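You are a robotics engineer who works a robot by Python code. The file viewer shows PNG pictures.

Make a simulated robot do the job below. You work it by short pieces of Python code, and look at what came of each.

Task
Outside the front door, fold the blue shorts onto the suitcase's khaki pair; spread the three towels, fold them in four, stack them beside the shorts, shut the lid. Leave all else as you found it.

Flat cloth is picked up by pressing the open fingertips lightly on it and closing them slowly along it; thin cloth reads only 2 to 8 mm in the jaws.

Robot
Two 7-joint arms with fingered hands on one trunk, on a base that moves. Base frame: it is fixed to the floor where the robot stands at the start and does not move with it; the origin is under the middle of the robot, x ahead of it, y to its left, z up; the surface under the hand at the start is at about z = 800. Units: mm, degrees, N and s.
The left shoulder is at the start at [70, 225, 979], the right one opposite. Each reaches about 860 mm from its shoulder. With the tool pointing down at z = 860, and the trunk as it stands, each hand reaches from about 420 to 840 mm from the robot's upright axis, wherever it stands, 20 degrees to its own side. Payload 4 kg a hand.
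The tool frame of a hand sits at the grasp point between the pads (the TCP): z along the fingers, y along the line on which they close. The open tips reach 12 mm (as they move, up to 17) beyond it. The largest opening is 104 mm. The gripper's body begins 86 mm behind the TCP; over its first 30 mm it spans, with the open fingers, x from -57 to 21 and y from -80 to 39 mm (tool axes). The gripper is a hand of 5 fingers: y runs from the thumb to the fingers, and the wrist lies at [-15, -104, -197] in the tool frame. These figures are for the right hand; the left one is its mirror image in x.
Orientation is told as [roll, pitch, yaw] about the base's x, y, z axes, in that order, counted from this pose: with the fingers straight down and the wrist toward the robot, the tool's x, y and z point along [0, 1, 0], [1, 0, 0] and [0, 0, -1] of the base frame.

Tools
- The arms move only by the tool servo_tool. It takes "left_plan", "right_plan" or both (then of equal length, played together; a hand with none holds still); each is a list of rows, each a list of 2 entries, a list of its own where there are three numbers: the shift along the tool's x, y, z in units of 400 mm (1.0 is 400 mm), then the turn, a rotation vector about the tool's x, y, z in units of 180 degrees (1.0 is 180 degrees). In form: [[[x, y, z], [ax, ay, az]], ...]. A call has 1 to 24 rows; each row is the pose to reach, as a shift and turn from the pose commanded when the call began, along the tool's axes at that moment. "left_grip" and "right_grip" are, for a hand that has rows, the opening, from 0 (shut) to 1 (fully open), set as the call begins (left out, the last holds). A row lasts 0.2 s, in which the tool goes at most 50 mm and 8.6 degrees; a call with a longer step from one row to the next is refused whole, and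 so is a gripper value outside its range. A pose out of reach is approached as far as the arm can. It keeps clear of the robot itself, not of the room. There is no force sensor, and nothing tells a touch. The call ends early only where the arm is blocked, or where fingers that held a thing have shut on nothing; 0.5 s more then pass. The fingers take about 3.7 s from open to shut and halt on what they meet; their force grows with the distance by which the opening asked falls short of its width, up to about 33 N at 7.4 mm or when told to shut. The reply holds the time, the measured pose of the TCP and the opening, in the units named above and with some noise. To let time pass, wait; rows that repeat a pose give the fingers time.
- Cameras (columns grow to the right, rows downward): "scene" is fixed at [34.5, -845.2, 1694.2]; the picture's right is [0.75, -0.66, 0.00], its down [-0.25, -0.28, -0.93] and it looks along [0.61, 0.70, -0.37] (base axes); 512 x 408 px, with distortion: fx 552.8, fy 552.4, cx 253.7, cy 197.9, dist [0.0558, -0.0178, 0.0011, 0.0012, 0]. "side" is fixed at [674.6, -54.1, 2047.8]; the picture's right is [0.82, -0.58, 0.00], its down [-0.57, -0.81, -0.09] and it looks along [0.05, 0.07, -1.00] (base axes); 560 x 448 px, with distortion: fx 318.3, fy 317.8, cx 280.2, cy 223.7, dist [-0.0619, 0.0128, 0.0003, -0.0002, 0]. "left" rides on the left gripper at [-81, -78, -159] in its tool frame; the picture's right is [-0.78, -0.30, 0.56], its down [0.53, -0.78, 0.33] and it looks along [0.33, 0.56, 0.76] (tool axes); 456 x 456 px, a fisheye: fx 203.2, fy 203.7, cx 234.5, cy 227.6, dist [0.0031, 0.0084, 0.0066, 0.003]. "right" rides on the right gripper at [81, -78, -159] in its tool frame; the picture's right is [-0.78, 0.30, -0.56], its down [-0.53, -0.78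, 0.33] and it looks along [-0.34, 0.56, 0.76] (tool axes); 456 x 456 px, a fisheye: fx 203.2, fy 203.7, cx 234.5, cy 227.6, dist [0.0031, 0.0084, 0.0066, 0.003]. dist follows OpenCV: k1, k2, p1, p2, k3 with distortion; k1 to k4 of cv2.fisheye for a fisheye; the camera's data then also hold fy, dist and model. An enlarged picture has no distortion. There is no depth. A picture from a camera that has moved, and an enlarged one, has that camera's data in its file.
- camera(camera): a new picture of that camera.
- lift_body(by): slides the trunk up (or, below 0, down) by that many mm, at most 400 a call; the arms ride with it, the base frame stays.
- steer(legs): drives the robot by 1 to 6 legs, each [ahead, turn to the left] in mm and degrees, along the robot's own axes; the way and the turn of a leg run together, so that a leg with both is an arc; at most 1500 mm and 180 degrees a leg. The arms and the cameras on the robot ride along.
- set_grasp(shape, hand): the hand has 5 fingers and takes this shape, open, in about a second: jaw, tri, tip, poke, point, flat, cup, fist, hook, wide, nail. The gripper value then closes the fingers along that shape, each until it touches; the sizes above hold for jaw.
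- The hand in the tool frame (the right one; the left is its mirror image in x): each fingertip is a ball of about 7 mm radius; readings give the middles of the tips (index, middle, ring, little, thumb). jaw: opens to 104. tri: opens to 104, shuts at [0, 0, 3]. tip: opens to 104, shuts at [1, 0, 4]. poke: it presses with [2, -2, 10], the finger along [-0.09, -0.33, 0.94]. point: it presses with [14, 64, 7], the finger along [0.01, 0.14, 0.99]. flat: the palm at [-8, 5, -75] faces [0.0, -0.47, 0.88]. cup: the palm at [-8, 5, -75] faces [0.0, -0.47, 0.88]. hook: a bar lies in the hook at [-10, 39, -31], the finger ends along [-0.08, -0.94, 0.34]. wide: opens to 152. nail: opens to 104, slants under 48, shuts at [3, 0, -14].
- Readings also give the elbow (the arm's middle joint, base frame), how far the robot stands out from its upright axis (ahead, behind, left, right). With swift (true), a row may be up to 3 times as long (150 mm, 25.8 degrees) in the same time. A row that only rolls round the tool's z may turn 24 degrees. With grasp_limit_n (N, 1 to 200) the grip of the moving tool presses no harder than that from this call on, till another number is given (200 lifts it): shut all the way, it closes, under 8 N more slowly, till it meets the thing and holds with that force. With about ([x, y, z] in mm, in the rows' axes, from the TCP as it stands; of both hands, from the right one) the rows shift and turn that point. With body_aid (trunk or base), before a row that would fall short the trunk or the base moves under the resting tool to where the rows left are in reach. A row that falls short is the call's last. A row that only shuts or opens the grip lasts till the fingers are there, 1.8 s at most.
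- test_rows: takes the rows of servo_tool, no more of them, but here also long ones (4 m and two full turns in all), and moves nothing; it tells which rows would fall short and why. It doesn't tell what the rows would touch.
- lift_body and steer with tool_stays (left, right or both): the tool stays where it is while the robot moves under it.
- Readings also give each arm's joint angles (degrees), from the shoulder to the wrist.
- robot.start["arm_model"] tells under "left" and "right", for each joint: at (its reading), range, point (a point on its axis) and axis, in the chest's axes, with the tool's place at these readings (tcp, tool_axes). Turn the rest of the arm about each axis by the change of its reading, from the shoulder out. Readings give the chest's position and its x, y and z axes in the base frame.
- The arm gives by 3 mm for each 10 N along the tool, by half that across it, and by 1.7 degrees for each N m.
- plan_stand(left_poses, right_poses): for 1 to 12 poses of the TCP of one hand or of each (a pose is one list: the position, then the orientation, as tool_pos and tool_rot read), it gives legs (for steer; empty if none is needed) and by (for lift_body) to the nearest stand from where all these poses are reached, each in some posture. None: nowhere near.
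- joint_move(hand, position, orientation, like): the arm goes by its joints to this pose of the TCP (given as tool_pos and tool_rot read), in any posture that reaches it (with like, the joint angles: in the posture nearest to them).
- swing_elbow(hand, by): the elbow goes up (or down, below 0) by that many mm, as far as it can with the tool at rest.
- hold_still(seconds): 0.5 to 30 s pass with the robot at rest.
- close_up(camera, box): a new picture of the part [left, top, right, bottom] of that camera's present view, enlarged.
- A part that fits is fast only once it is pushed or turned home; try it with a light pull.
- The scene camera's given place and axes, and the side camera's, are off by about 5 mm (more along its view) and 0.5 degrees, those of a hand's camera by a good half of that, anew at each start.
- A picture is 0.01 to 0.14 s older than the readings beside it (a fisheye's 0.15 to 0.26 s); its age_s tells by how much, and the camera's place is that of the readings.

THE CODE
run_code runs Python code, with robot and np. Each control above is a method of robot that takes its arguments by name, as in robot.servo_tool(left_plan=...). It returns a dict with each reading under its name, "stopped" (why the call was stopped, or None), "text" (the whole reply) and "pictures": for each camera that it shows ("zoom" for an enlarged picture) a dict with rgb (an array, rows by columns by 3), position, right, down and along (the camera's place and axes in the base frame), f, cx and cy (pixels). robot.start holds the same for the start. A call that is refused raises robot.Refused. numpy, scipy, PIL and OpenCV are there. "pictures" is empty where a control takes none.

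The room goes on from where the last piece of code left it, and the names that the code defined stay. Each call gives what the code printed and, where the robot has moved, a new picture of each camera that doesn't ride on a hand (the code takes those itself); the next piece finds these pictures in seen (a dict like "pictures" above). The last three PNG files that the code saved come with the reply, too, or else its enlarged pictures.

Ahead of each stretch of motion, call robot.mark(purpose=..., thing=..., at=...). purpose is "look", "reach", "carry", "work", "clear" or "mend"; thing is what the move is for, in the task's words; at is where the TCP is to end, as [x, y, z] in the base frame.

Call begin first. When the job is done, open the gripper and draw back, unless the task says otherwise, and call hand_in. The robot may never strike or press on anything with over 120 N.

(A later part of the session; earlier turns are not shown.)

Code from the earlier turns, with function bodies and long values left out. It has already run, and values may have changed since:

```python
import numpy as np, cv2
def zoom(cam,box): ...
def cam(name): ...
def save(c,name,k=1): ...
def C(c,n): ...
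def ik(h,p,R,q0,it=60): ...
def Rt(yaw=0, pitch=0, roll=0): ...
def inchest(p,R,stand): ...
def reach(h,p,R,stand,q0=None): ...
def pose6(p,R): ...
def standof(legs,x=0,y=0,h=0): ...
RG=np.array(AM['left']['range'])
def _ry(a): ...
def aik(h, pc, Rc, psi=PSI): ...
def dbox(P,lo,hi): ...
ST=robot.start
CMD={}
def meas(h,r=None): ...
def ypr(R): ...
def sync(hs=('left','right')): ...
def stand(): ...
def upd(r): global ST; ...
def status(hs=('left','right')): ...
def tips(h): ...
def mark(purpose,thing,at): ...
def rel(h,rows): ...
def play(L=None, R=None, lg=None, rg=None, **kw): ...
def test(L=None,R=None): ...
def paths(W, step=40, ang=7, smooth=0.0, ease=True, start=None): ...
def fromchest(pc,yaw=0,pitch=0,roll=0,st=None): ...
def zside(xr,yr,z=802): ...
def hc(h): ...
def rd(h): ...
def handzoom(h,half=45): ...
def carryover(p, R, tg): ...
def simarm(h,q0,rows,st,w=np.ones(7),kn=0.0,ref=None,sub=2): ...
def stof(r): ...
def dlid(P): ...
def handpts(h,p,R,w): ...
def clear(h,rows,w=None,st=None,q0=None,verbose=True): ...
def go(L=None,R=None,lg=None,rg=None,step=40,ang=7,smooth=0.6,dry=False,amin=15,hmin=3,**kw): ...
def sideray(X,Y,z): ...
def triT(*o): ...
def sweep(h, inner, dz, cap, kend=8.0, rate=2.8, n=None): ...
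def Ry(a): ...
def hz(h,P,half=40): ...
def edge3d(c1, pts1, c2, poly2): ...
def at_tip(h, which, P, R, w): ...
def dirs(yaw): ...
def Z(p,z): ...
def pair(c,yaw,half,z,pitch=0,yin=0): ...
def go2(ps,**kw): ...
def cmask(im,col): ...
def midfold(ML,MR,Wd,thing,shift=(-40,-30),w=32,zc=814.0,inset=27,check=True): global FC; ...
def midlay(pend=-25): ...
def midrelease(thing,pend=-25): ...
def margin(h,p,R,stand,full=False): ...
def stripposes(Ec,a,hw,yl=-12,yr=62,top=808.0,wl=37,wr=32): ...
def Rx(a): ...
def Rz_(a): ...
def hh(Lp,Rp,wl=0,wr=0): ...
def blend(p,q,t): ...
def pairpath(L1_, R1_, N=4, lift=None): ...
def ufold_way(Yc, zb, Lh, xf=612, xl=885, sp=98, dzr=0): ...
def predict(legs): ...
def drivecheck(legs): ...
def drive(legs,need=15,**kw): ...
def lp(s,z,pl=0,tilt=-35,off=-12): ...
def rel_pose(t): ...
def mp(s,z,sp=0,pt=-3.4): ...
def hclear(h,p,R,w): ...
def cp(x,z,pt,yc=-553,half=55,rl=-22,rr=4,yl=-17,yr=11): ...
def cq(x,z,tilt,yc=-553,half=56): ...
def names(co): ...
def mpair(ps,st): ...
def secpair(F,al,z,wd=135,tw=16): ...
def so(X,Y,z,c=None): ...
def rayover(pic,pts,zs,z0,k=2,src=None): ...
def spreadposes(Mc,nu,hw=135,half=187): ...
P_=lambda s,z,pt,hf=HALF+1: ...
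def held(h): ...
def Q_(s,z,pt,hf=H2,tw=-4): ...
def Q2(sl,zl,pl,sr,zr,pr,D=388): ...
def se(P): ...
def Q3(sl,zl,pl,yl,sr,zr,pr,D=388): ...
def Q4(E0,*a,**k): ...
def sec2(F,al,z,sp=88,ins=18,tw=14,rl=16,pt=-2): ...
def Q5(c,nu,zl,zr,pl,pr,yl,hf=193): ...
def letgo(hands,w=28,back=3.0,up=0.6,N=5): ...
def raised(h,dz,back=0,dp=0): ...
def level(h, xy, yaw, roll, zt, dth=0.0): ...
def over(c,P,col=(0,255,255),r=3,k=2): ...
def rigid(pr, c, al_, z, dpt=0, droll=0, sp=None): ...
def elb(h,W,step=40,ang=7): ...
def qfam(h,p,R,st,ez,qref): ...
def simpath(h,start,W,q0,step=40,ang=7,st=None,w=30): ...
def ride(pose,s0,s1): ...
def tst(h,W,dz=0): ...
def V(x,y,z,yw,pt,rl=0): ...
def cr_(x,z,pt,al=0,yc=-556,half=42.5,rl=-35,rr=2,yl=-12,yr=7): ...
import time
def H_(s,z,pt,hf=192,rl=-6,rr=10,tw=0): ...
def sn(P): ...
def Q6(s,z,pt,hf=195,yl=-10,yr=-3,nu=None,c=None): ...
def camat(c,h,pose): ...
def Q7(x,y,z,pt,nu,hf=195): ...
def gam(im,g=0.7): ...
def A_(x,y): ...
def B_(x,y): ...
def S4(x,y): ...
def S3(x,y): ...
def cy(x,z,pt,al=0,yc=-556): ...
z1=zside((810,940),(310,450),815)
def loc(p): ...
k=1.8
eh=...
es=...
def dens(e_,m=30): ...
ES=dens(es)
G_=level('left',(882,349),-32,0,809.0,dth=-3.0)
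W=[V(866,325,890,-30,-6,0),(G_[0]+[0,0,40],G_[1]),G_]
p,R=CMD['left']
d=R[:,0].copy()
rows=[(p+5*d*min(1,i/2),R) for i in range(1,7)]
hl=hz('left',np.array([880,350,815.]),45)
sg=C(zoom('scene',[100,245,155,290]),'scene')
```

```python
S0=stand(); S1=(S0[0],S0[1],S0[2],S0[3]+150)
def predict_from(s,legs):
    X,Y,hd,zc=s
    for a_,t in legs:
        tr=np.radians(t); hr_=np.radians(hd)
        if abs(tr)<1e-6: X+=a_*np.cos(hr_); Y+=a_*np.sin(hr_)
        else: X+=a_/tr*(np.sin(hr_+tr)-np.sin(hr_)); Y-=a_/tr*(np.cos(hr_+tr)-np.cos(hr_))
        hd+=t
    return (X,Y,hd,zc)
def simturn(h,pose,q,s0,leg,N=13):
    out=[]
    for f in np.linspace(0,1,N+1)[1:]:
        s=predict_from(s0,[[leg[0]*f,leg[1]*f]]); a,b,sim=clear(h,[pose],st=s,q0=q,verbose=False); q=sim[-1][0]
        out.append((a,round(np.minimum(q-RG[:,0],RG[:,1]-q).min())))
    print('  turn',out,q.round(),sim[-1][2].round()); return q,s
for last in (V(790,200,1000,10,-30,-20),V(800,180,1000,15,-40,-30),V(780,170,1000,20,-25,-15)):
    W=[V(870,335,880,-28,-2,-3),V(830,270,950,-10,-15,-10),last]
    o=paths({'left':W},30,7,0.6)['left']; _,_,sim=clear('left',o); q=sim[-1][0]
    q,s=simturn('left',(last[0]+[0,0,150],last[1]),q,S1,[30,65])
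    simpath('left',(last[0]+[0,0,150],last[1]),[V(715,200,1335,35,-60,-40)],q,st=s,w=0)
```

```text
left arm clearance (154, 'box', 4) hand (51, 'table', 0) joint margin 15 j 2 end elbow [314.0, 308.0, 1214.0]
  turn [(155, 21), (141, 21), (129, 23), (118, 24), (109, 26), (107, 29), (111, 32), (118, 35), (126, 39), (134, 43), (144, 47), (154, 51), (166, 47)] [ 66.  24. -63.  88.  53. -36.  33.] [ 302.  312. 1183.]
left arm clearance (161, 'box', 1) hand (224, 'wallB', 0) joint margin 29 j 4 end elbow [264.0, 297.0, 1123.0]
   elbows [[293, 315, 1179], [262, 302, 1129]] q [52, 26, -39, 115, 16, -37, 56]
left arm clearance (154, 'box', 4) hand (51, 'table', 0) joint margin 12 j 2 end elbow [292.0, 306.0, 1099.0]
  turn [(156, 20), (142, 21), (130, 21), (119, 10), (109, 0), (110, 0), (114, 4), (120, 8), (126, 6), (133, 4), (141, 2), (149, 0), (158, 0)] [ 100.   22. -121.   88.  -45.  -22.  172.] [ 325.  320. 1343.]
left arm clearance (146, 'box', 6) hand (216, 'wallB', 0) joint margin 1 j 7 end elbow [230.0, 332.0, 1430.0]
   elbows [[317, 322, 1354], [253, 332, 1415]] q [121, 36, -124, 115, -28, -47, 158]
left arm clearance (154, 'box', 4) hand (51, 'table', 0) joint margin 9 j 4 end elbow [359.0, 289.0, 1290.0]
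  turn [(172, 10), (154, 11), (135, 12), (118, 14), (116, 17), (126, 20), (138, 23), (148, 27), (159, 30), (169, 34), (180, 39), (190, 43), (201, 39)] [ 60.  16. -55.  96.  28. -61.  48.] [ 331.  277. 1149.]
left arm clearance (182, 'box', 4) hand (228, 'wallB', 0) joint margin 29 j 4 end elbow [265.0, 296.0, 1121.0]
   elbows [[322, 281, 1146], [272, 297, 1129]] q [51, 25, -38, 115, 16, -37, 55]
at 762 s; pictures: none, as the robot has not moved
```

```python
last=V(790,235,1000,10,-30,-20)
W=[V(872,338,880,-28,-2,-3),V(835,285,950,-10,-15,-10),last]
o=paths({'left':W},30,7,0.6)['left']; _,_,sim=clear('left',o); q=sim[-1][0]
q,s=simturn('left',(last[0]+[0,0,150],last[1]),q,S1,[30,65])
rp=ride((CMD['right'][0]+[0,0,150],CMD['right'][1]),S1,s); print(rp[0].round(),hh((last[0]+[0,0,150],last[1]),rp,0,60))
mark('work','green towel: lift by the corner to spread it',last[0]+[0,0,150])
go(L=W,step=26,hmin=-20); print(held('left'))
upd(robot.lift_body(by=150)); sync(); status(); print(held('left'))
save(cam('left'),'c.png',1.6)
```

```text
left arm clearance (151, 'box', 5) hand (52, 'table', 0) joint margin 14 j 2 end elbow [307.0, 307.0, 1211.0]
  turn [(155, 22), (142, 27), (130, 28), (120, 29), (110, 31), (114, 33), (125, 36), (136, 39), (147, 43), (158, 47), (169, 51), (179, 49), (190, 42)] [ 58.  19. -46.  83.  57. -44.  14.] [ 308.  288. 1143.]
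[ 759.   46. 1152.] 141
left arm clearance (150, 'box', 5) hand (50, 'table', 0) joint margin 14 j 2 end elbow [307.0, 307.0, 1211.0]
(13.0, -6.6)
t 766.6 stand [222.1, -183.1, -25.0, 1297.9]
  left [791.1, 234.4, 1148.5] [9.9, -29.9, -20.3] err [0.0, 0.0, 0.0] w 0.0 elbow [309.0, 308.0, 1362.0] q [72, 132, -94, 117, -22, -1, 135]
  right [642.1, -549.4, 1150.4] [-7.7, -29.4, 8.0] err [0.0, 0.0, 0.0] w 59.2 elbow [249.0, -609.0, 1036.0] q [23, 28, -10, 131, 34, -75, 19]
(13.0, -6.6)
at 767 s; pictures: scene, side, c.png
```

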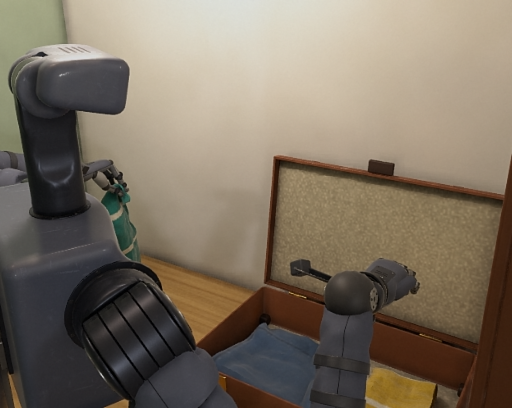

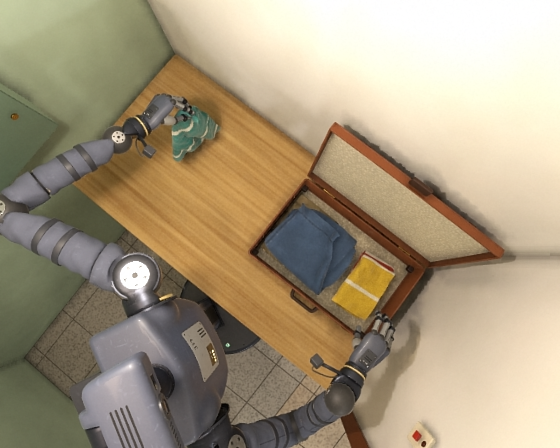

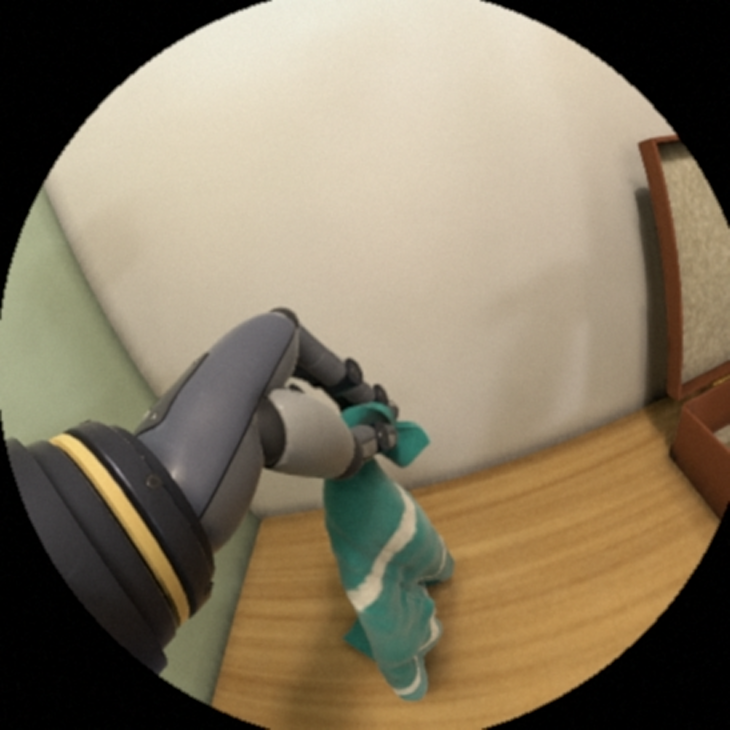

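```python
drivecheck([[30,65]])
mark('work','green towel: spread',CMD['left'][0])
r_=upd(robot.steer(legs=[[30,65]],tool_stays='left')); print(r_.get('stopped')); sync(); status(); print(held('left'))
```

```text
drive ends [250.0, -179.0, 40.0, 1298.0] clearance {'left': (-15, 0, np.float64(0.6)), 'right': (72, 0, np.float64(0.7))}
None
t 769.5 stand [228.2, -185.7, -10.7, 1297.9]
  left [792.9, 230.4, 1148.7] [9.7, -29.8, -20.1] err [0.0, 0.0, 0.0] w 0.0 elbow [322.0, 344.0, 1376.0] q [48, 112, -70, 116, -12, -9, 130]
  right [725.1, -437.3, 1150.9] [6.3, -29.9, 8.2] err [0.0, 0.0, 0.0] w 59.2 elbow [358.0, -592.0, 1035.0] q [23, 28, -10, 131, 34, -75, 19]
(13.0, -6.6)
at 769 s; pictures: scene, side
```

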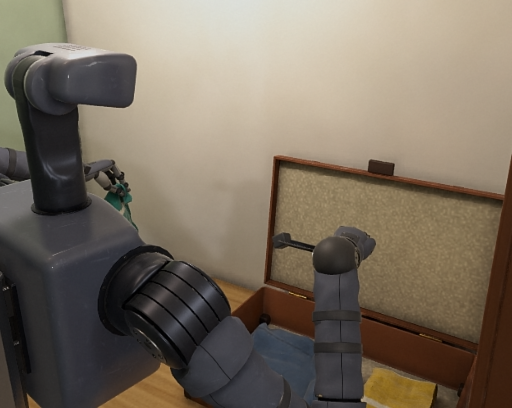

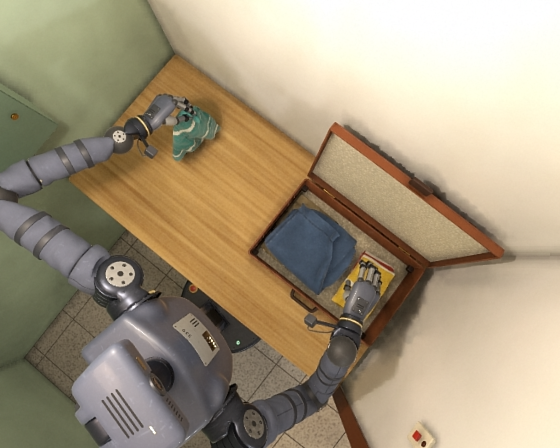

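```python
print([x for x in r_['text'].split('\n') if not x.startswith(('left_','right_'))])
S0=stand()
q,s=simturn('left',CMD['left'],ST['left_joint angles'],S0,[24,51]); print(s)
```

```text
['time: 769.5', 'trunk travel left (down, up): [-793.0, 147.0]', 'robot x, y, heading: [270.9, -118.4, 5.2]', 'stands out: [590.0, 270.0, 600.0, 450.0]', 'chest position: [270.5, -115.6, 1297.9]', 'chest axes: [[0.9958, 0.0917, -0.0004], [-0.0917, 0.9958, 0.0002], [0.0004, -0.0001, 1.0]]', 'cut short: leg 1']
  turn [(127, 29), (120, 30), (113, 31), (111, 31), (111, 17), (113, 9), (115, 3), (120, 0), (126, 0), (134, 0), (143, 0), (146, 0), (143, 0)] [-66. 147.  59.  87.  -3.  -6. 130.] [ 254.  335. 1405.]
(np.float64(250.60689478726246), np.float64(-179.76660022394682), np.float64(40.26134441356726), np.float64(1297.9000000000003))
at 769 s; pictures: none, as the robot has not moved
```

```python
for tgt in (V(790,235,1200,10,-15,-20),V(800,235,1250,20,-45,-35),V(800,235,1300,25,-60,-40),V(790,235,1250,25,-35,-10),V(790,220,1300,30,-55,-15),V(780,235,1200,25,-20,-10)):
    print(tgt[0],np.round(ypr(tgt[1])))
    q=simpath('left',CMD['left'],[tgt],ST['left_joint angles'],w=0)
    q,s=simturn('left',tgt,q,S0,[24,51])
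```

```text
[ 790.  235. 1200.] [ 10. -15. -20.]
left arm clearance (141, 'box', 0) hand (202, 'wallB', 3) joint margin 17 j 2 end elbow [360.0, 283.0, 1500.0]
   elbows [[329, 337, 1399]] q [12, 130, -40, 110, 6, 7, 138]
  turn [(189, 17), (187, 17), (185, 16), (185, 14), (185, 11), (187, 8), (189, 4), (190, 0), (170, 0), (148, 0), (123, 0), (97, 0), (76, 0)] [-56. 147.  39.  81.   4.  11. 150.] [ 236.  324. 1443.]
[ 800.  235. 1250.] [ 20. -45. -35.]
left arm clearance (130, 'box', 2) hand (209, 'wallB', 3) joint margin 26 j 4 end elbow [282.0, 348.0, 1312.0]
   elbows [[313, 345, 1366]] q [83, 114, -88, 118, -23, -8, 138]
  turn [(121, 27), (114, 28), (108, 30), (103, 31), (101, 33), (100, 36), (101, 38), (103, 41), (107, 44), (112, 47), (118, 51), (125, 55), (134, 55)] [ 86.  32. -87.  85.  23.  -7.  88.] [ 280.  344. 1280.]
[ 800.  235. 1300.] [ 25. -60. -40.]
left arm clearance (130, 'box', 2) hand (209, 'wallB', 5) joint margin 25 j 4 end elbow [280.0, 343.0, 1242.0]
   elbows [[312, 345, 1365], [277, 345, 1256]] q [113, 116, -108, 119, -41, -9, 142]
  turn [(125, 26), (116, 26), (108, 20), (103, 13), (102, 8), (102, 4), (105, 1), (109, 0), (113, 0), (117, 0), (121, 0), (127, 0), (134, 0)] [ 94.  32. -99.  87. -64. -20. 172.] [ 280.  344. 1314.]
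[ 790.  235. 1250.] [ 25. -35. -10.]
left arm clearance (139, 'box', 0) hand (211, 'wallB', 0) joint margin 15 j 4 end elbow [334.0, 290.0, 1492.0]
   elbows [[324, 339, 1393], [334, 290, 1492]] q [20, 130, -36, 129, 16, -39, 124]
  turn [(178, 16), (169, 18), (166, 20), (168, 19), (174, 15), (180, 11), (187, 6), (194, 2), (189, 0), (179, 0), (169, 0), (160, 0), (153, 0)] [-59. 147.  56.  98.  27. -37. 115.] [ 242.  325. 1437.]
[ 790.  220. 1300.] [ 30. -55. -15.]
left arm clearance (137, 'box', 0) hand (213, 'wallB', 0) joint margin 8 j 4 end elbow [322.0, 338.0, 1396.0]
   elbows [[318, 341, 1382], [317, 336, 1399]] q [44, 114, -49, 136, -3, -58, 118]
  turn [(125, 10), (114, 11), (111, 13), (116, 16), (122, 18), (130, 21), (137, 23), (144, 26), (151, 29), (159, 32), (166, 36), (174, 39), (183, 41)] [ 66.  18. -56. 102.   0. -53.  64.] [ 327.  295. 1179.]
[ 780.  235. 1200.] [ 25. -20. -10.]
left arm clearance (141, 'box', 0) hand (211, 'wallB', 0) joint margin 8 j 2 end elbow [371.0, 247.0, 1538.0]
   elbows [[328, 337, 1399], [371, 247, 1538]] q [6, 139, -35, 124, 25, -24, 130]
  turn [(227, 9), (224, 8), (224, 6), (226, 4), (229, 1), (222, 0), (211, 0), (200, 0), (189, 0), (179, 0), (169, 0), (160, 0), (152, 0)] [-59. 147.  54.  93.  53. -31.  96.] [ 243.  326. 1435.]
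at 769 s; pictures: none, as the robot has not moved
```

```python
tgt=V(810,235,1290,26,-56,-22)
q=simpath('left',CMD['left'],[tgt],ST['left_joint angles'],w=0); simturn('left',tgt,q,S0,[24,51])
mark('work','green towel: lift to hang it free',tgt[0])
go(L=[tgt],step=30); status(); print(held('left'))
simturn('left',CMD['left'],ST['left_joint angles'],stand(),[24,51]);
```

```text
left arm clearance (133, 'box', 5) hand (200, 'wallB', 5) joint margin 17 j 4 end elbow [308.0, 345.0, 1365.0]
   elbows [[318, 343, 1375], [305, 344, 1367]] q [58, 113, -66, 127, -17, -39, 128]
  turn [(122, 18), (113, 19), (108, 21), (106, 23), (107, 25), (109, 28), (113, 31), (118, 34), (124, 37), (131, 40), (138, 43), (147, 47), (156, 48)] [ 73.  25. -66.  94.   3. -33.  79.] [ 305.  322. 1218.]
left arm clearance (133, 'box', 5) hand (200, 'wallB', 5) joint margin 17 j 4 end elbow [308.0, 345.0, 1365.0]
t 771.8 stand [228.0, -185.2, -10.8, 1297.9]
  left [808.6, 235.5, 1289.9] [26.0, -55.9, -22.2] err [-1.4, 0.5, -0.1] w 0.0 elbow [306.0, 344.0, 1365.0] q [58, 113, -66, 128, -17, -39, 128]
  right [724.9, -436.9, 1151.1] [6.3, -29.8, 8.1] err [-0.2, 0.4, 0.2] w 59.2 elbow [358.0, -592.0, 1036.0] q [23, 28, -10, 131, 34, -75, 19]
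(13.8, -6.6)
  turn [(122, 18), (113, 19), (107, 21), (105, 23), (106, 25), (109, 28), (113, 31), (118, 33), (124, 37), (131, 40), (138, 43), (146, 47), (155, 48)] [ 73.  25. -66.  94.   3. -33.  79.] [ 305.  323. 1218.]
at 772 s; pictures: scene, side
```

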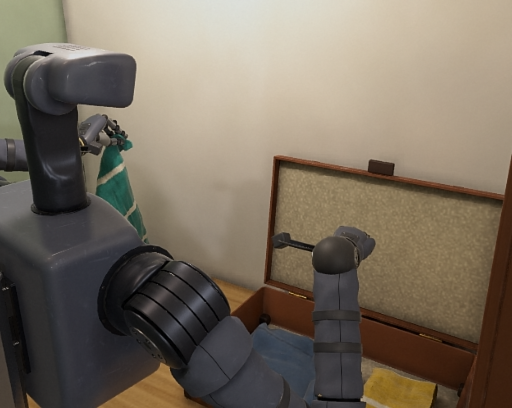

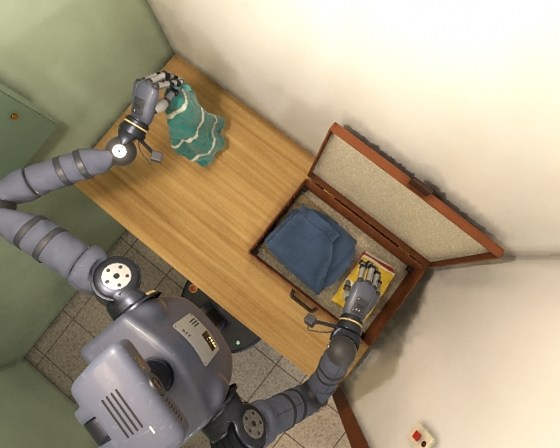

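```python
mark('work','green towel: spread',CMD['left'][0])
r_=upd(robot.steer(legs=[[24,51]],tool_stays='left')); print(r_.get('stopped'),[x for x in r_['text'].split('\n') if 'cut' in x]); sync(); status(); print(held('left'))
l=cam('left'); r=cam('right'); save(np.hstack([l['rgb'],r['rgb']]),'c.png',1.6)
```

```text
None []
t 779.8 stand [250.1, -179.6, 39.2, 1297.6]
  left [815.5, 225.4, 1290.1] [24.9, -55.9, -21.8] err [0.0, 0.0, 0.0] w 0.0 elbow [313.0, 321.0, 1216.0] q [73, 25, -66, 94, 3, -33, 78]
  right [762.4, 39.7, 1150.5] [56.3, -29.6, 8.0] err [0.0, 0.0, 0.0] w 59.2 elbow [646.0, -341.0, 1036.0] q [23, 28, -10, 131, 34, -75, 19]
(13.8, -6.6)
at 780 s; pictures: scene, side, c.png
```

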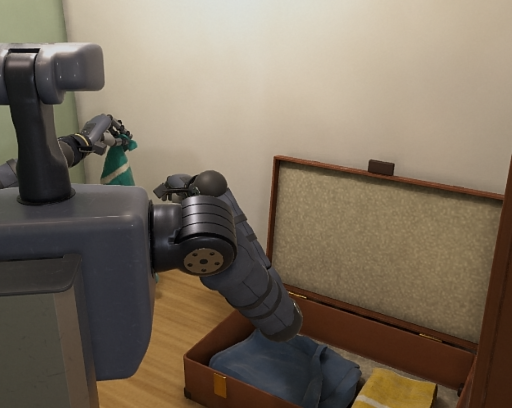

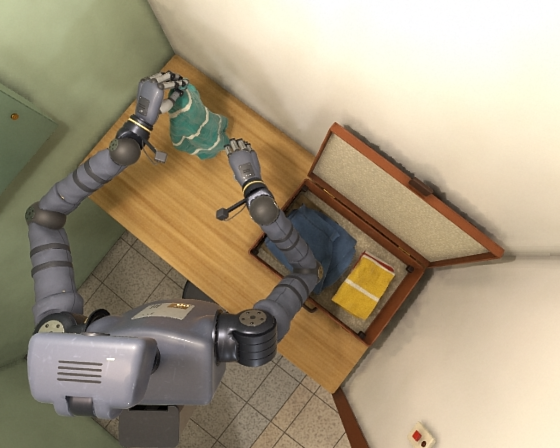

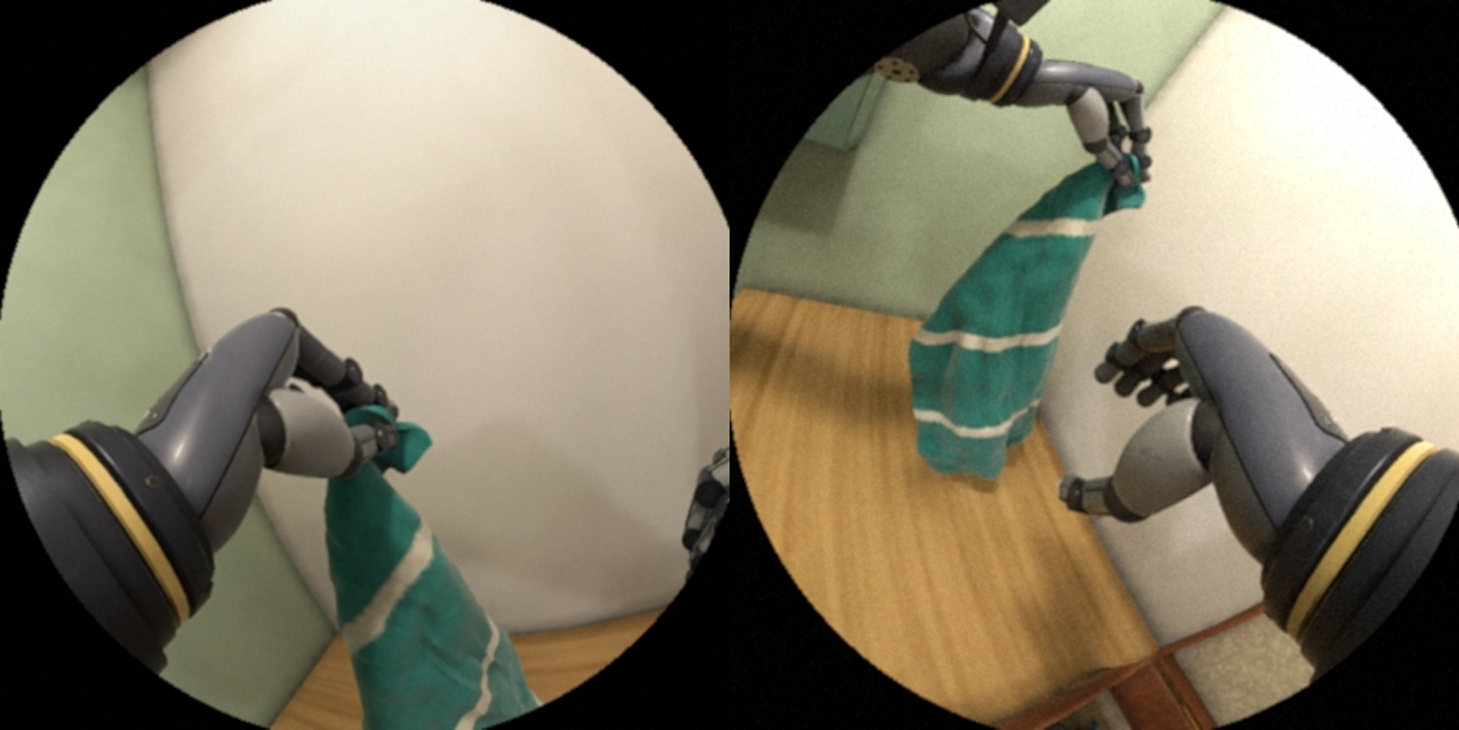

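```python
time.sleep(2)
a=zoom('right',[90,170,230,320]); save(gam(a['rgb']),'a.png',2)
zs=C(zoom('side',[155,70,245,170]),'side'); save(gam(zs['rgb'],0.85),'b.png',2)
```

```text
at 781 s; pictures: a.png, b.png
```

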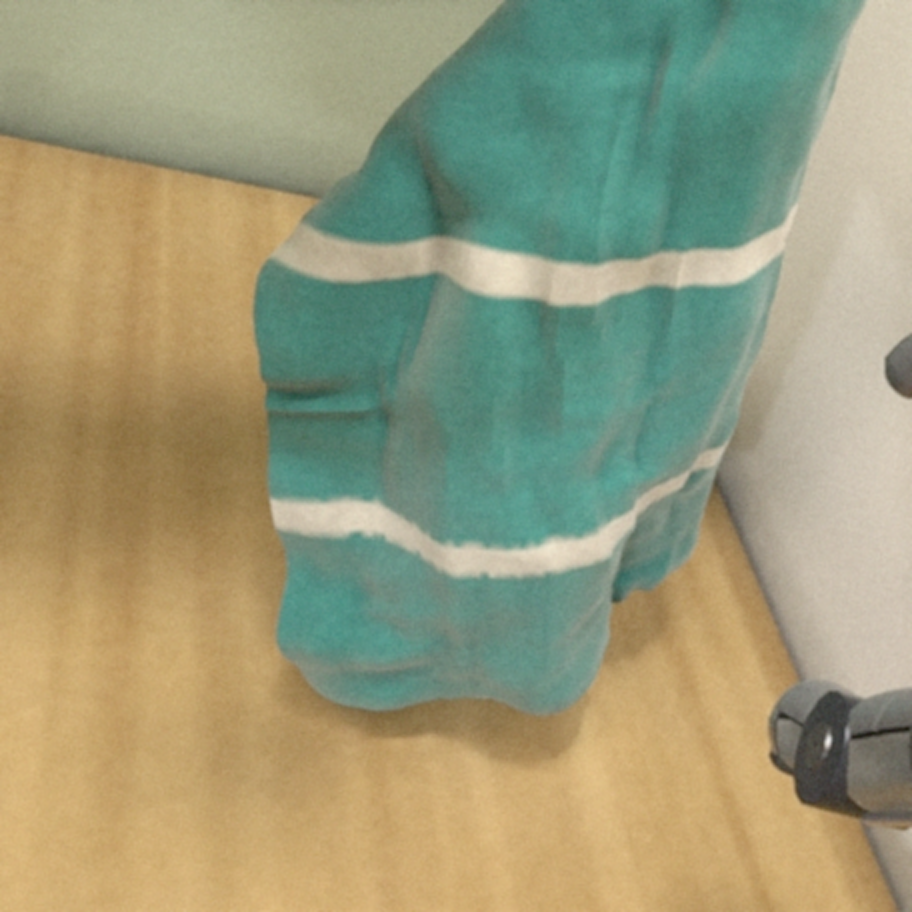

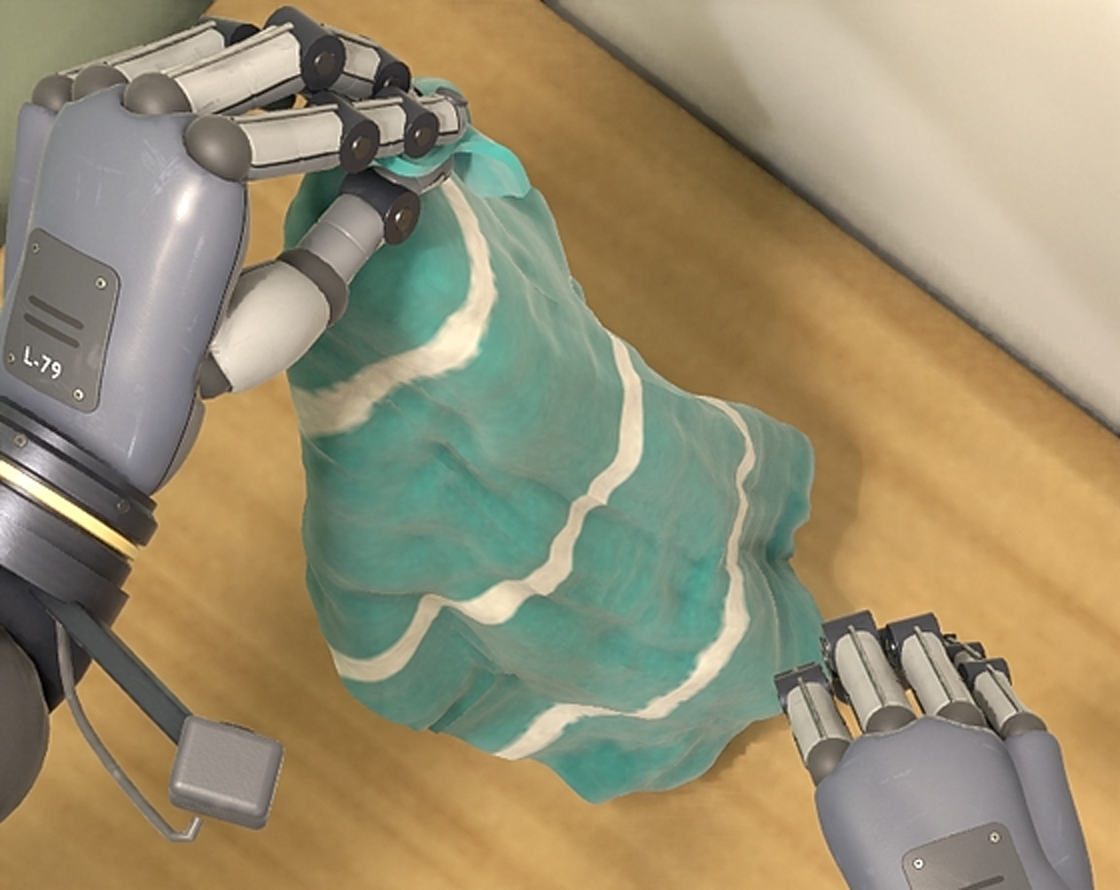

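```python
k=2
for nm,u,v in (('B?',(693,550),(812,445)),('C?',(278,645),(595,802)),('stripe3 long edge',(725,452),(705,400)),('stripe3 other',(273,515),(503,757)),('stripe2 long',(793,222),(612,338)),('stripe2 other',(285,245),(337,668)),('notch',(617,600),(790,557))):
    print(nm,triT((a,np.array(u)/k),(zs,np.array(v)/k)))
print(CMD['left'][0])
```

```text
B? (array([910.4, 237.6, 892.1]), array([0.7, 0.7]))
C? (array([729.6, 226.4, 846.3]), array([1.7, 1.7]))
stripe3 long edge (array([884.5, 244.3, 970.2]), array([9., 9.]))
stripe3 other (array([715.3, 246.8, 906.3]), array([1.5, 1.5]))
stripe2 long (array([ 845.9,  230.7, 1106.3]), array([1.2, 1.2]))
stripe2 other (array([ 694.2,  270.7, 1022.5]), array([0.8, 0.8]))
notch (array([867.9, 218.6, 877. ]), array([0.8, 0.8]))
[ 815.53258472  225.44199533 1290.1       ]
at 781 s; pictures: none, as the robot has not moved
```

```python
S0=stand(); best=[]
for rot in (-90,-105,-120):
    for x in (600,660,720):
        for y in (100,160,220):
            for pt_ in (-56,-40):
                pL=np.array([x,y,1345.]); RL=Rt(25+rot,pt_,-22); mL=margin('left',pL,RL,S0)
                B=pL+Rz_(rot)@np.array([95,12,-398.]); u=200+rot
                mR=max((margin('right',B+20*dirs(u)[0]+[0,0,15],Rt(u-90+dy,0,rl_),S0)-abs(dy)*0.3,dy,rl_) for dy in(0,-20,-35) for rl_ in (56,))
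                best.append((round(min(mL,mR[0]),1),rot,x,y,pt_,round(mL),round(mR[0]),mR[1]))
best.sort(reverse=True)
for b_ in best[:16]: print(b_)
```

```text
(18.1, -90, 660, 100, -40, 22, 18, 0)
(18.1, -90, 660, 100, -56, 22, 18, 0)
(18.0, -90, 660, 160, -56, 18, 24, 0)
(17.2, -90, 600, 160, -40, 19, 17, 0)
(17.2, -90, 600, 160, -56, 21, 17, 0)
(15.8, -90, 660, 160, -40, 16, 24, 0)
(12.8, -90, 600, 220, -56, 13, 26, 0)
(10.9, -90, 600, 220, -40, 11, 26, 0)
(9.4, -90, 600, 100, -40, 26, 9, 0)
(9.4, -90, 600, 100, -56, 25, 9, 0)
(9.1, -90, 720, 100, -56, 9, 26, 0)
(7.4, -105, 660, 100, -56, 9, 7, 0)
(6.2, -105, 660, 100, -40, 6, 7, 0)
(5.4, -90, 720, 100, -40, 5, 26, 0)
(3.1, -105, 600, 160, -40, 5, 3, 0)
(3.1, -105, 600, 160, -56, 7, 3, 0)
at 781 s; pictures: none, as the robot has not moved
```

```python
best=[]
for rot in (-50,-65,-80,-90):
    for x in (620,660,700):
        for y in (120,160,200):
            pt_=-56
            pL=np.array([x,y,1345.]); RL=Rt(25+rot,pt_,-22); mL=margin('left',pL,RL,S0)
            B=pL+Rz_(rot)@np.array([95,12,-398.]); u=200+rot
            mR=[round(margin('right',B+20*dirs(u)[0]+[0,0,15],Rt(u-90+dy,0,56),S0)) for dy in(-20,0,20)]
            best.append((round(min(mL,np.mean(mR)),1),rot,x,y,round(mL),mR))
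best.sort(reverse=True)
for b_ in best[:14]: print(b_)
```

```text
(37.2, -50, 620, 200, 37, [39, 41, 38])
(np.float64(35.3), -50, 660, 200, 37, [39, 36, 31])
(np.float64(34.7), -50, 620, 160, 40, [34, 36, 34])
(np.float64(31.7), -65, 660, 160, 33, [31, 33, 31])
(np.float64(31.7), -65, 620, 160, 35, [26, 33, 36])
(np.float64(31.0), -50, 620, 120, 34, [32, 33, 28])
(np.float64(30.3), -50, 660, 160, 41, [34, 31, 26])
(28.9, -65, 700, 200, 29, [37, 38, 28])
(np.float64(28.7), -65, 660, 120, 33, [27, 32, 27])
(np.float64(28.7), -65, 620, 120, 37, [22, 31, 33])
(28.5, -65, 700, 160, 29, [33, 33, 20])
(28.4, -65, 660, 200, 28, [36, 38, 36])
(np.float64(28.0), -50, 700, 200, 37, [39, 28, 17])
(np.float64(26.3), -65, 700, 120, 29, [32, 32, 15])
at 781 s; pictures: none, as the robot has not moved
```

```python
LH=V(650,185,1345,-36,-56,-22); RP=V(790,35,1000,45,0,52)
go(L=[V(790,222,1345,15,-56,-22),LH],R=[V(775,25,1120,54,-22,18),RP],step=30,ang=6,dry=True); elb('right',[V(775,25,1120,54,-22,18),RP,V(700,118,955,45,0,56)])
o=paths({'left':[V(790,222,1345,15,-56,-22),LH],'right':[V(775,25,1120,54,-22,18),RP]},30,6,0.6); print([hh(a_,b_,0,60) for a_,b_ in zip(o['left'],o['right'])])
```

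```text
left arm clearance (102, 'box', 11) hand (181, 'box', 11) joint margin 34 j 3 end elbow [227.0, 351.0, 1386.0]
right arm clearance (49, 'front', 11) hand (81, 'lid', 11) joint margin 14 j 4 end elbow [605.0, -341.0, 1009.0]
ok 12 rows
right arm clearance (21, 'front', 11) hand (90, 'lid', 7) joint margin 15 j 4 end elbow [545.0, -302.0, 982.0]
[[645.0, -346.0, 1036.0], [628.0, -357.0, 1026.0], [609.0, -348.0, 1013.0], [572.0, -321.0, 992.0]]
[ 11.  10.  -8.  98.  57. -61.  18.]
[161, 195, 219, 232, 245, 258, 267, 270, 277, 288, 302, 311]
at 781 s; pictures: scene, side
```

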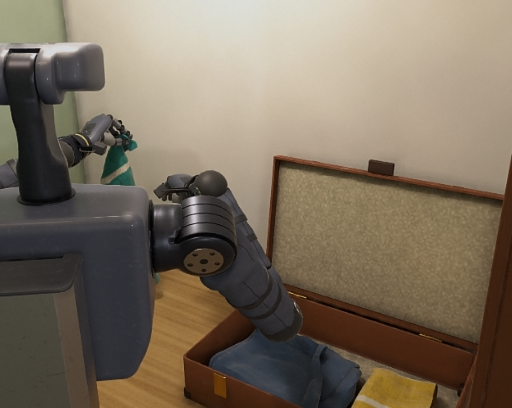

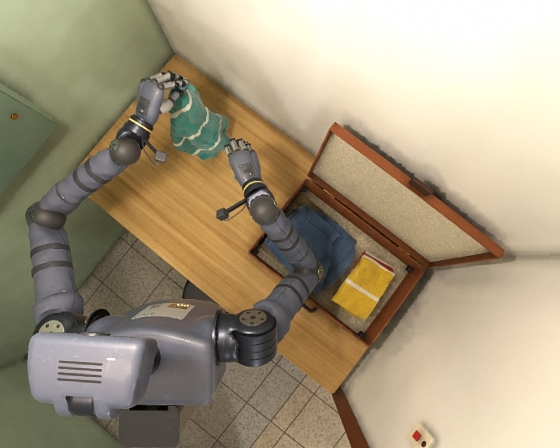

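```python
mark('reach','green towel: its second corner',RP[0])
upd(robot.swing_elbow(hand='right',by=120)); sync(); status()
elb('right',[V(775,25,1120,54,-22,18),RP,V(700,118,955,45,0,56)])
go(L=[V(790,222,1345,15,-56,-22),LH],R=[V(775,25,1120,54,-22,18),RP],step=26,ang=5); time.sleep(3); status(); print(held('left'))
r=cam('right'); l=cam('left'); save(np.hstack([l['rgb'],r['rgb']]),'c.png',1.6)
zs=C(zoom('side',[120,100,250,230]),'side'); save(gam(zs['rgb'],0.85),'b.png',2)
```

```text
t 782.0 stand [250.2, -179.8, 39.2, 1297.1]
  left [815.7, 224.9, 1290.2] [24.9, -56.0, -21.7] err [0.0, 0.0, 0.0] w 0.0 elbow [313.0, 321.0, 1216.0] q [73, 25, -66, 94, 4, -34, 78]
  right [762.7, 39.1, 1150.5] [56.2, -29.6, 8.0] err [0.0, 0.0, 0.0] w 59.2 elbow [722.0, -429.0, 1158.0] q [40, 56, -38, 131, 34, -57, 49]
right arm clearance (75, 'lid', 7) hand (90, 'lid', 7) joint margin 15 j 4 end elbow [678.0, -380.0, 1072.0]
[[720.0, -437.0, 1162.0], [712.0, -455.0, 1163.0], [704.0, -445.0, 1139.0], [691.0, -408.0, 1097.0]]
[ 28.  40. -48.  98.  72. -28.  40.]
left arm clearance (102, 'box', 13) hand (181, 'box', 13) joint margin 34 j 3 end elbow [227.0, 350.0, 1385.0]
right arm clearance (67, 'lid', 13) hand (81, 'lid', 13) joint margin 14 j 4 end elbow [698.0, -435.0, 1123.0]
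t 785.3 stand [250.4, -179.7, 39.2, 1297.1]
  left [649.8, 185.9, 1344.6] [-36.2, -56.1, -22.2] err [-0.2, 0.9, -0.4] w 0.0 elbow [227.0, 350.0, 1386.0] q [111, 40, -113, 82, 28, 56, 91]
  right [790.0, 35.7, 999.8] [45.2, -0.1, 51.8] err [-0.0, 0.7, -0.2] w 59.2 elbow [698.0, -434.0, 1123.0] q [30, 53, -40, 96, 94, -37, 22]
(13.8, -6.6)
at 789 s; pictures: scene, side, c.png, b.png
```

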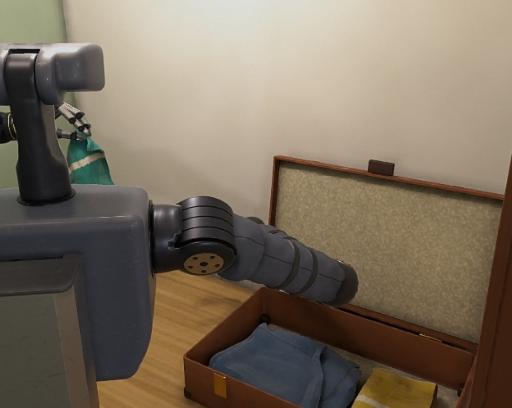

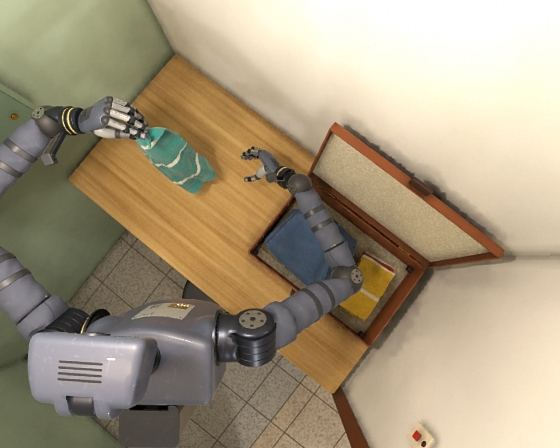

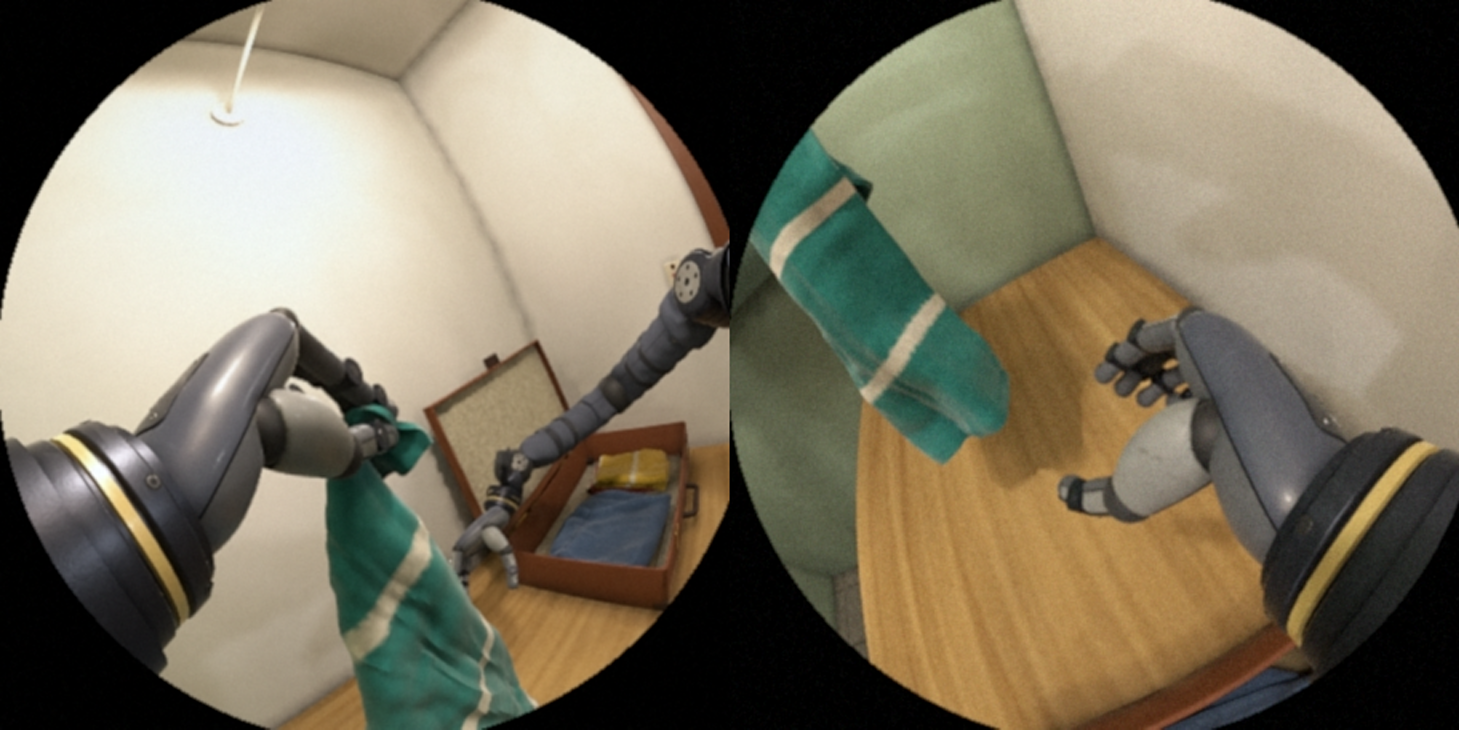

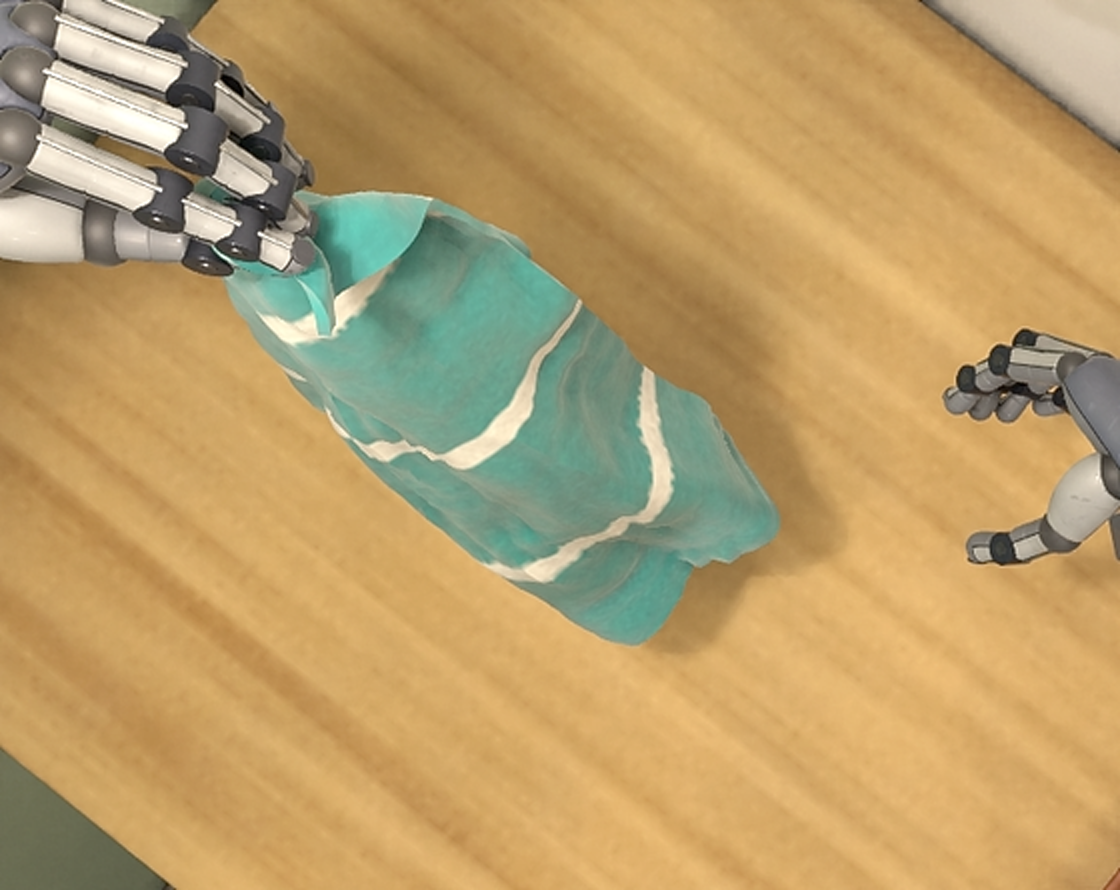

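```python
a=zoom('right',[60,165,200,305]); save(gam(a['rgb']),'a.png',2)
zs=C(zoom('side',[180,150,225,200]),'side'); save(gam(zs['rgb'],0.85),'b.png',2)
b=zoom('right',[10,60,130,200]); save(gam(b['rgb']),'c.png',1.8)
```

```text
at 790 s; pictures: a.png, b.png, c.png
```

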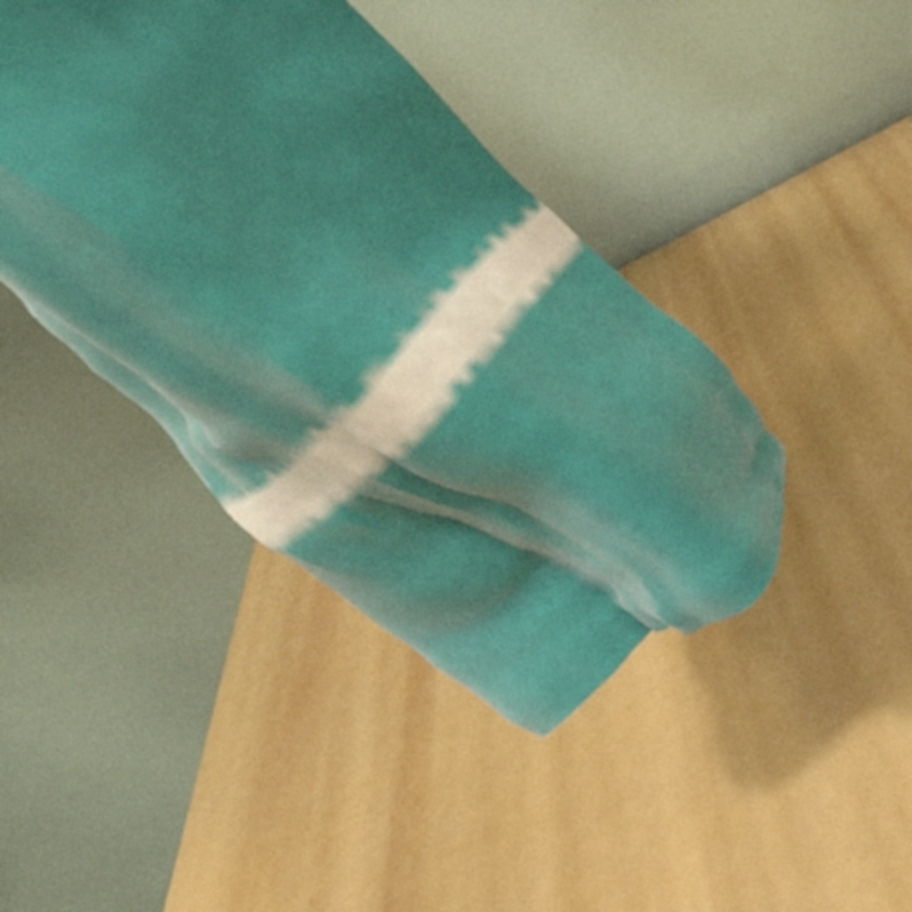

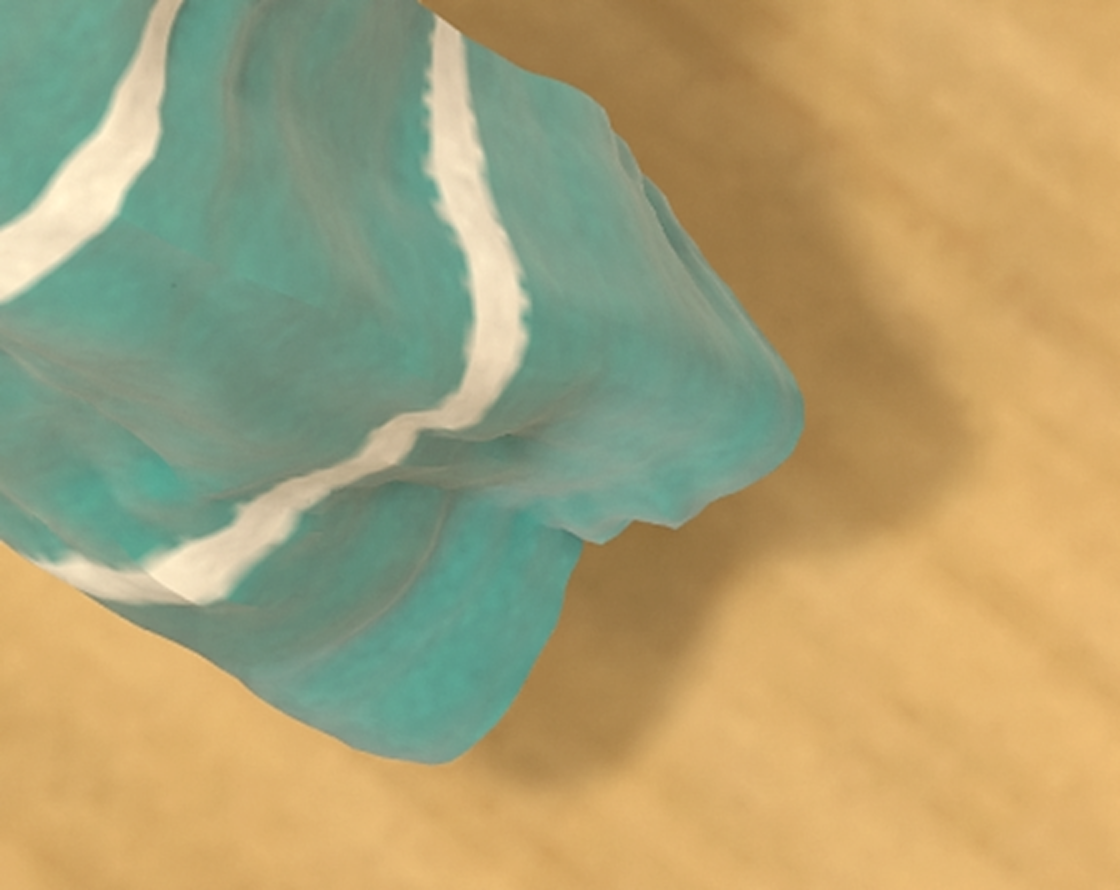

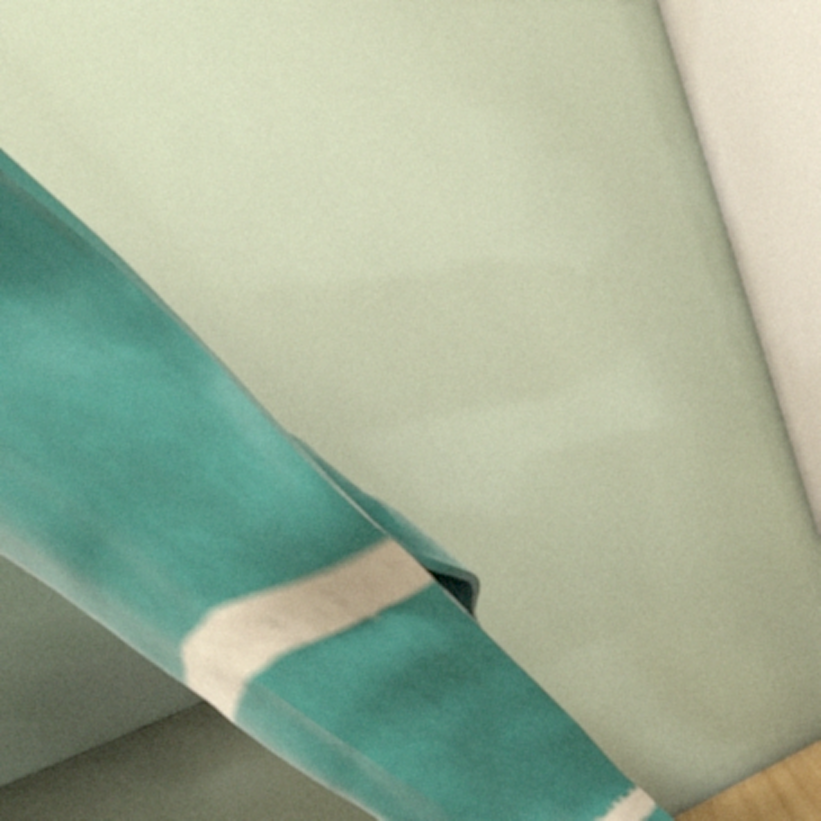

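```python
k=2; A0=CMD['left'][0]
for nm,u,v in (('stripe3 top',(542,205),(435,15)),('stripe3 bot',(580,240),(462,38)),('turn',(720,362),(600,105)),('turn2',(770,435),(650,180)),('round',(765,590),(803,410)),('n1',(690,632),(677,528)),('n2',(655,630),(600,543)),('low',(542,735),(440,763))):
    p,er=triT((a,np.array(u)/k),(zs,np.array(v)/k)); print(nm,p,er,round(np.linalg.norm(p-A0)))
sg=cam('scene'); save(zoom('scene',[40,90,180,220]),'a.png',1.6)
```

```text
stripe3 top [ 721.1  182.3 1060.2] [1. 1.] 294
stripe3 bot [ 722.5  181.3 1047.1] [0.6 0.6] 307
turn [733.1 173.1 994.9] [1.2 1.2] 360
turn2 [731.1 168.2 962.5] [0.8 0.8] 391
round [713.4 115.2 955.4] [2.6 2.6] 401
n1 [681.2 124.7 943.9] [0.6 0.6] 407
n2 [669.1 135.3 941.7] [0.8 0.8] 407
low [614.1 138.1 921.9] [0.8 0.8] 427
at 790 s; pictures: a.png
```

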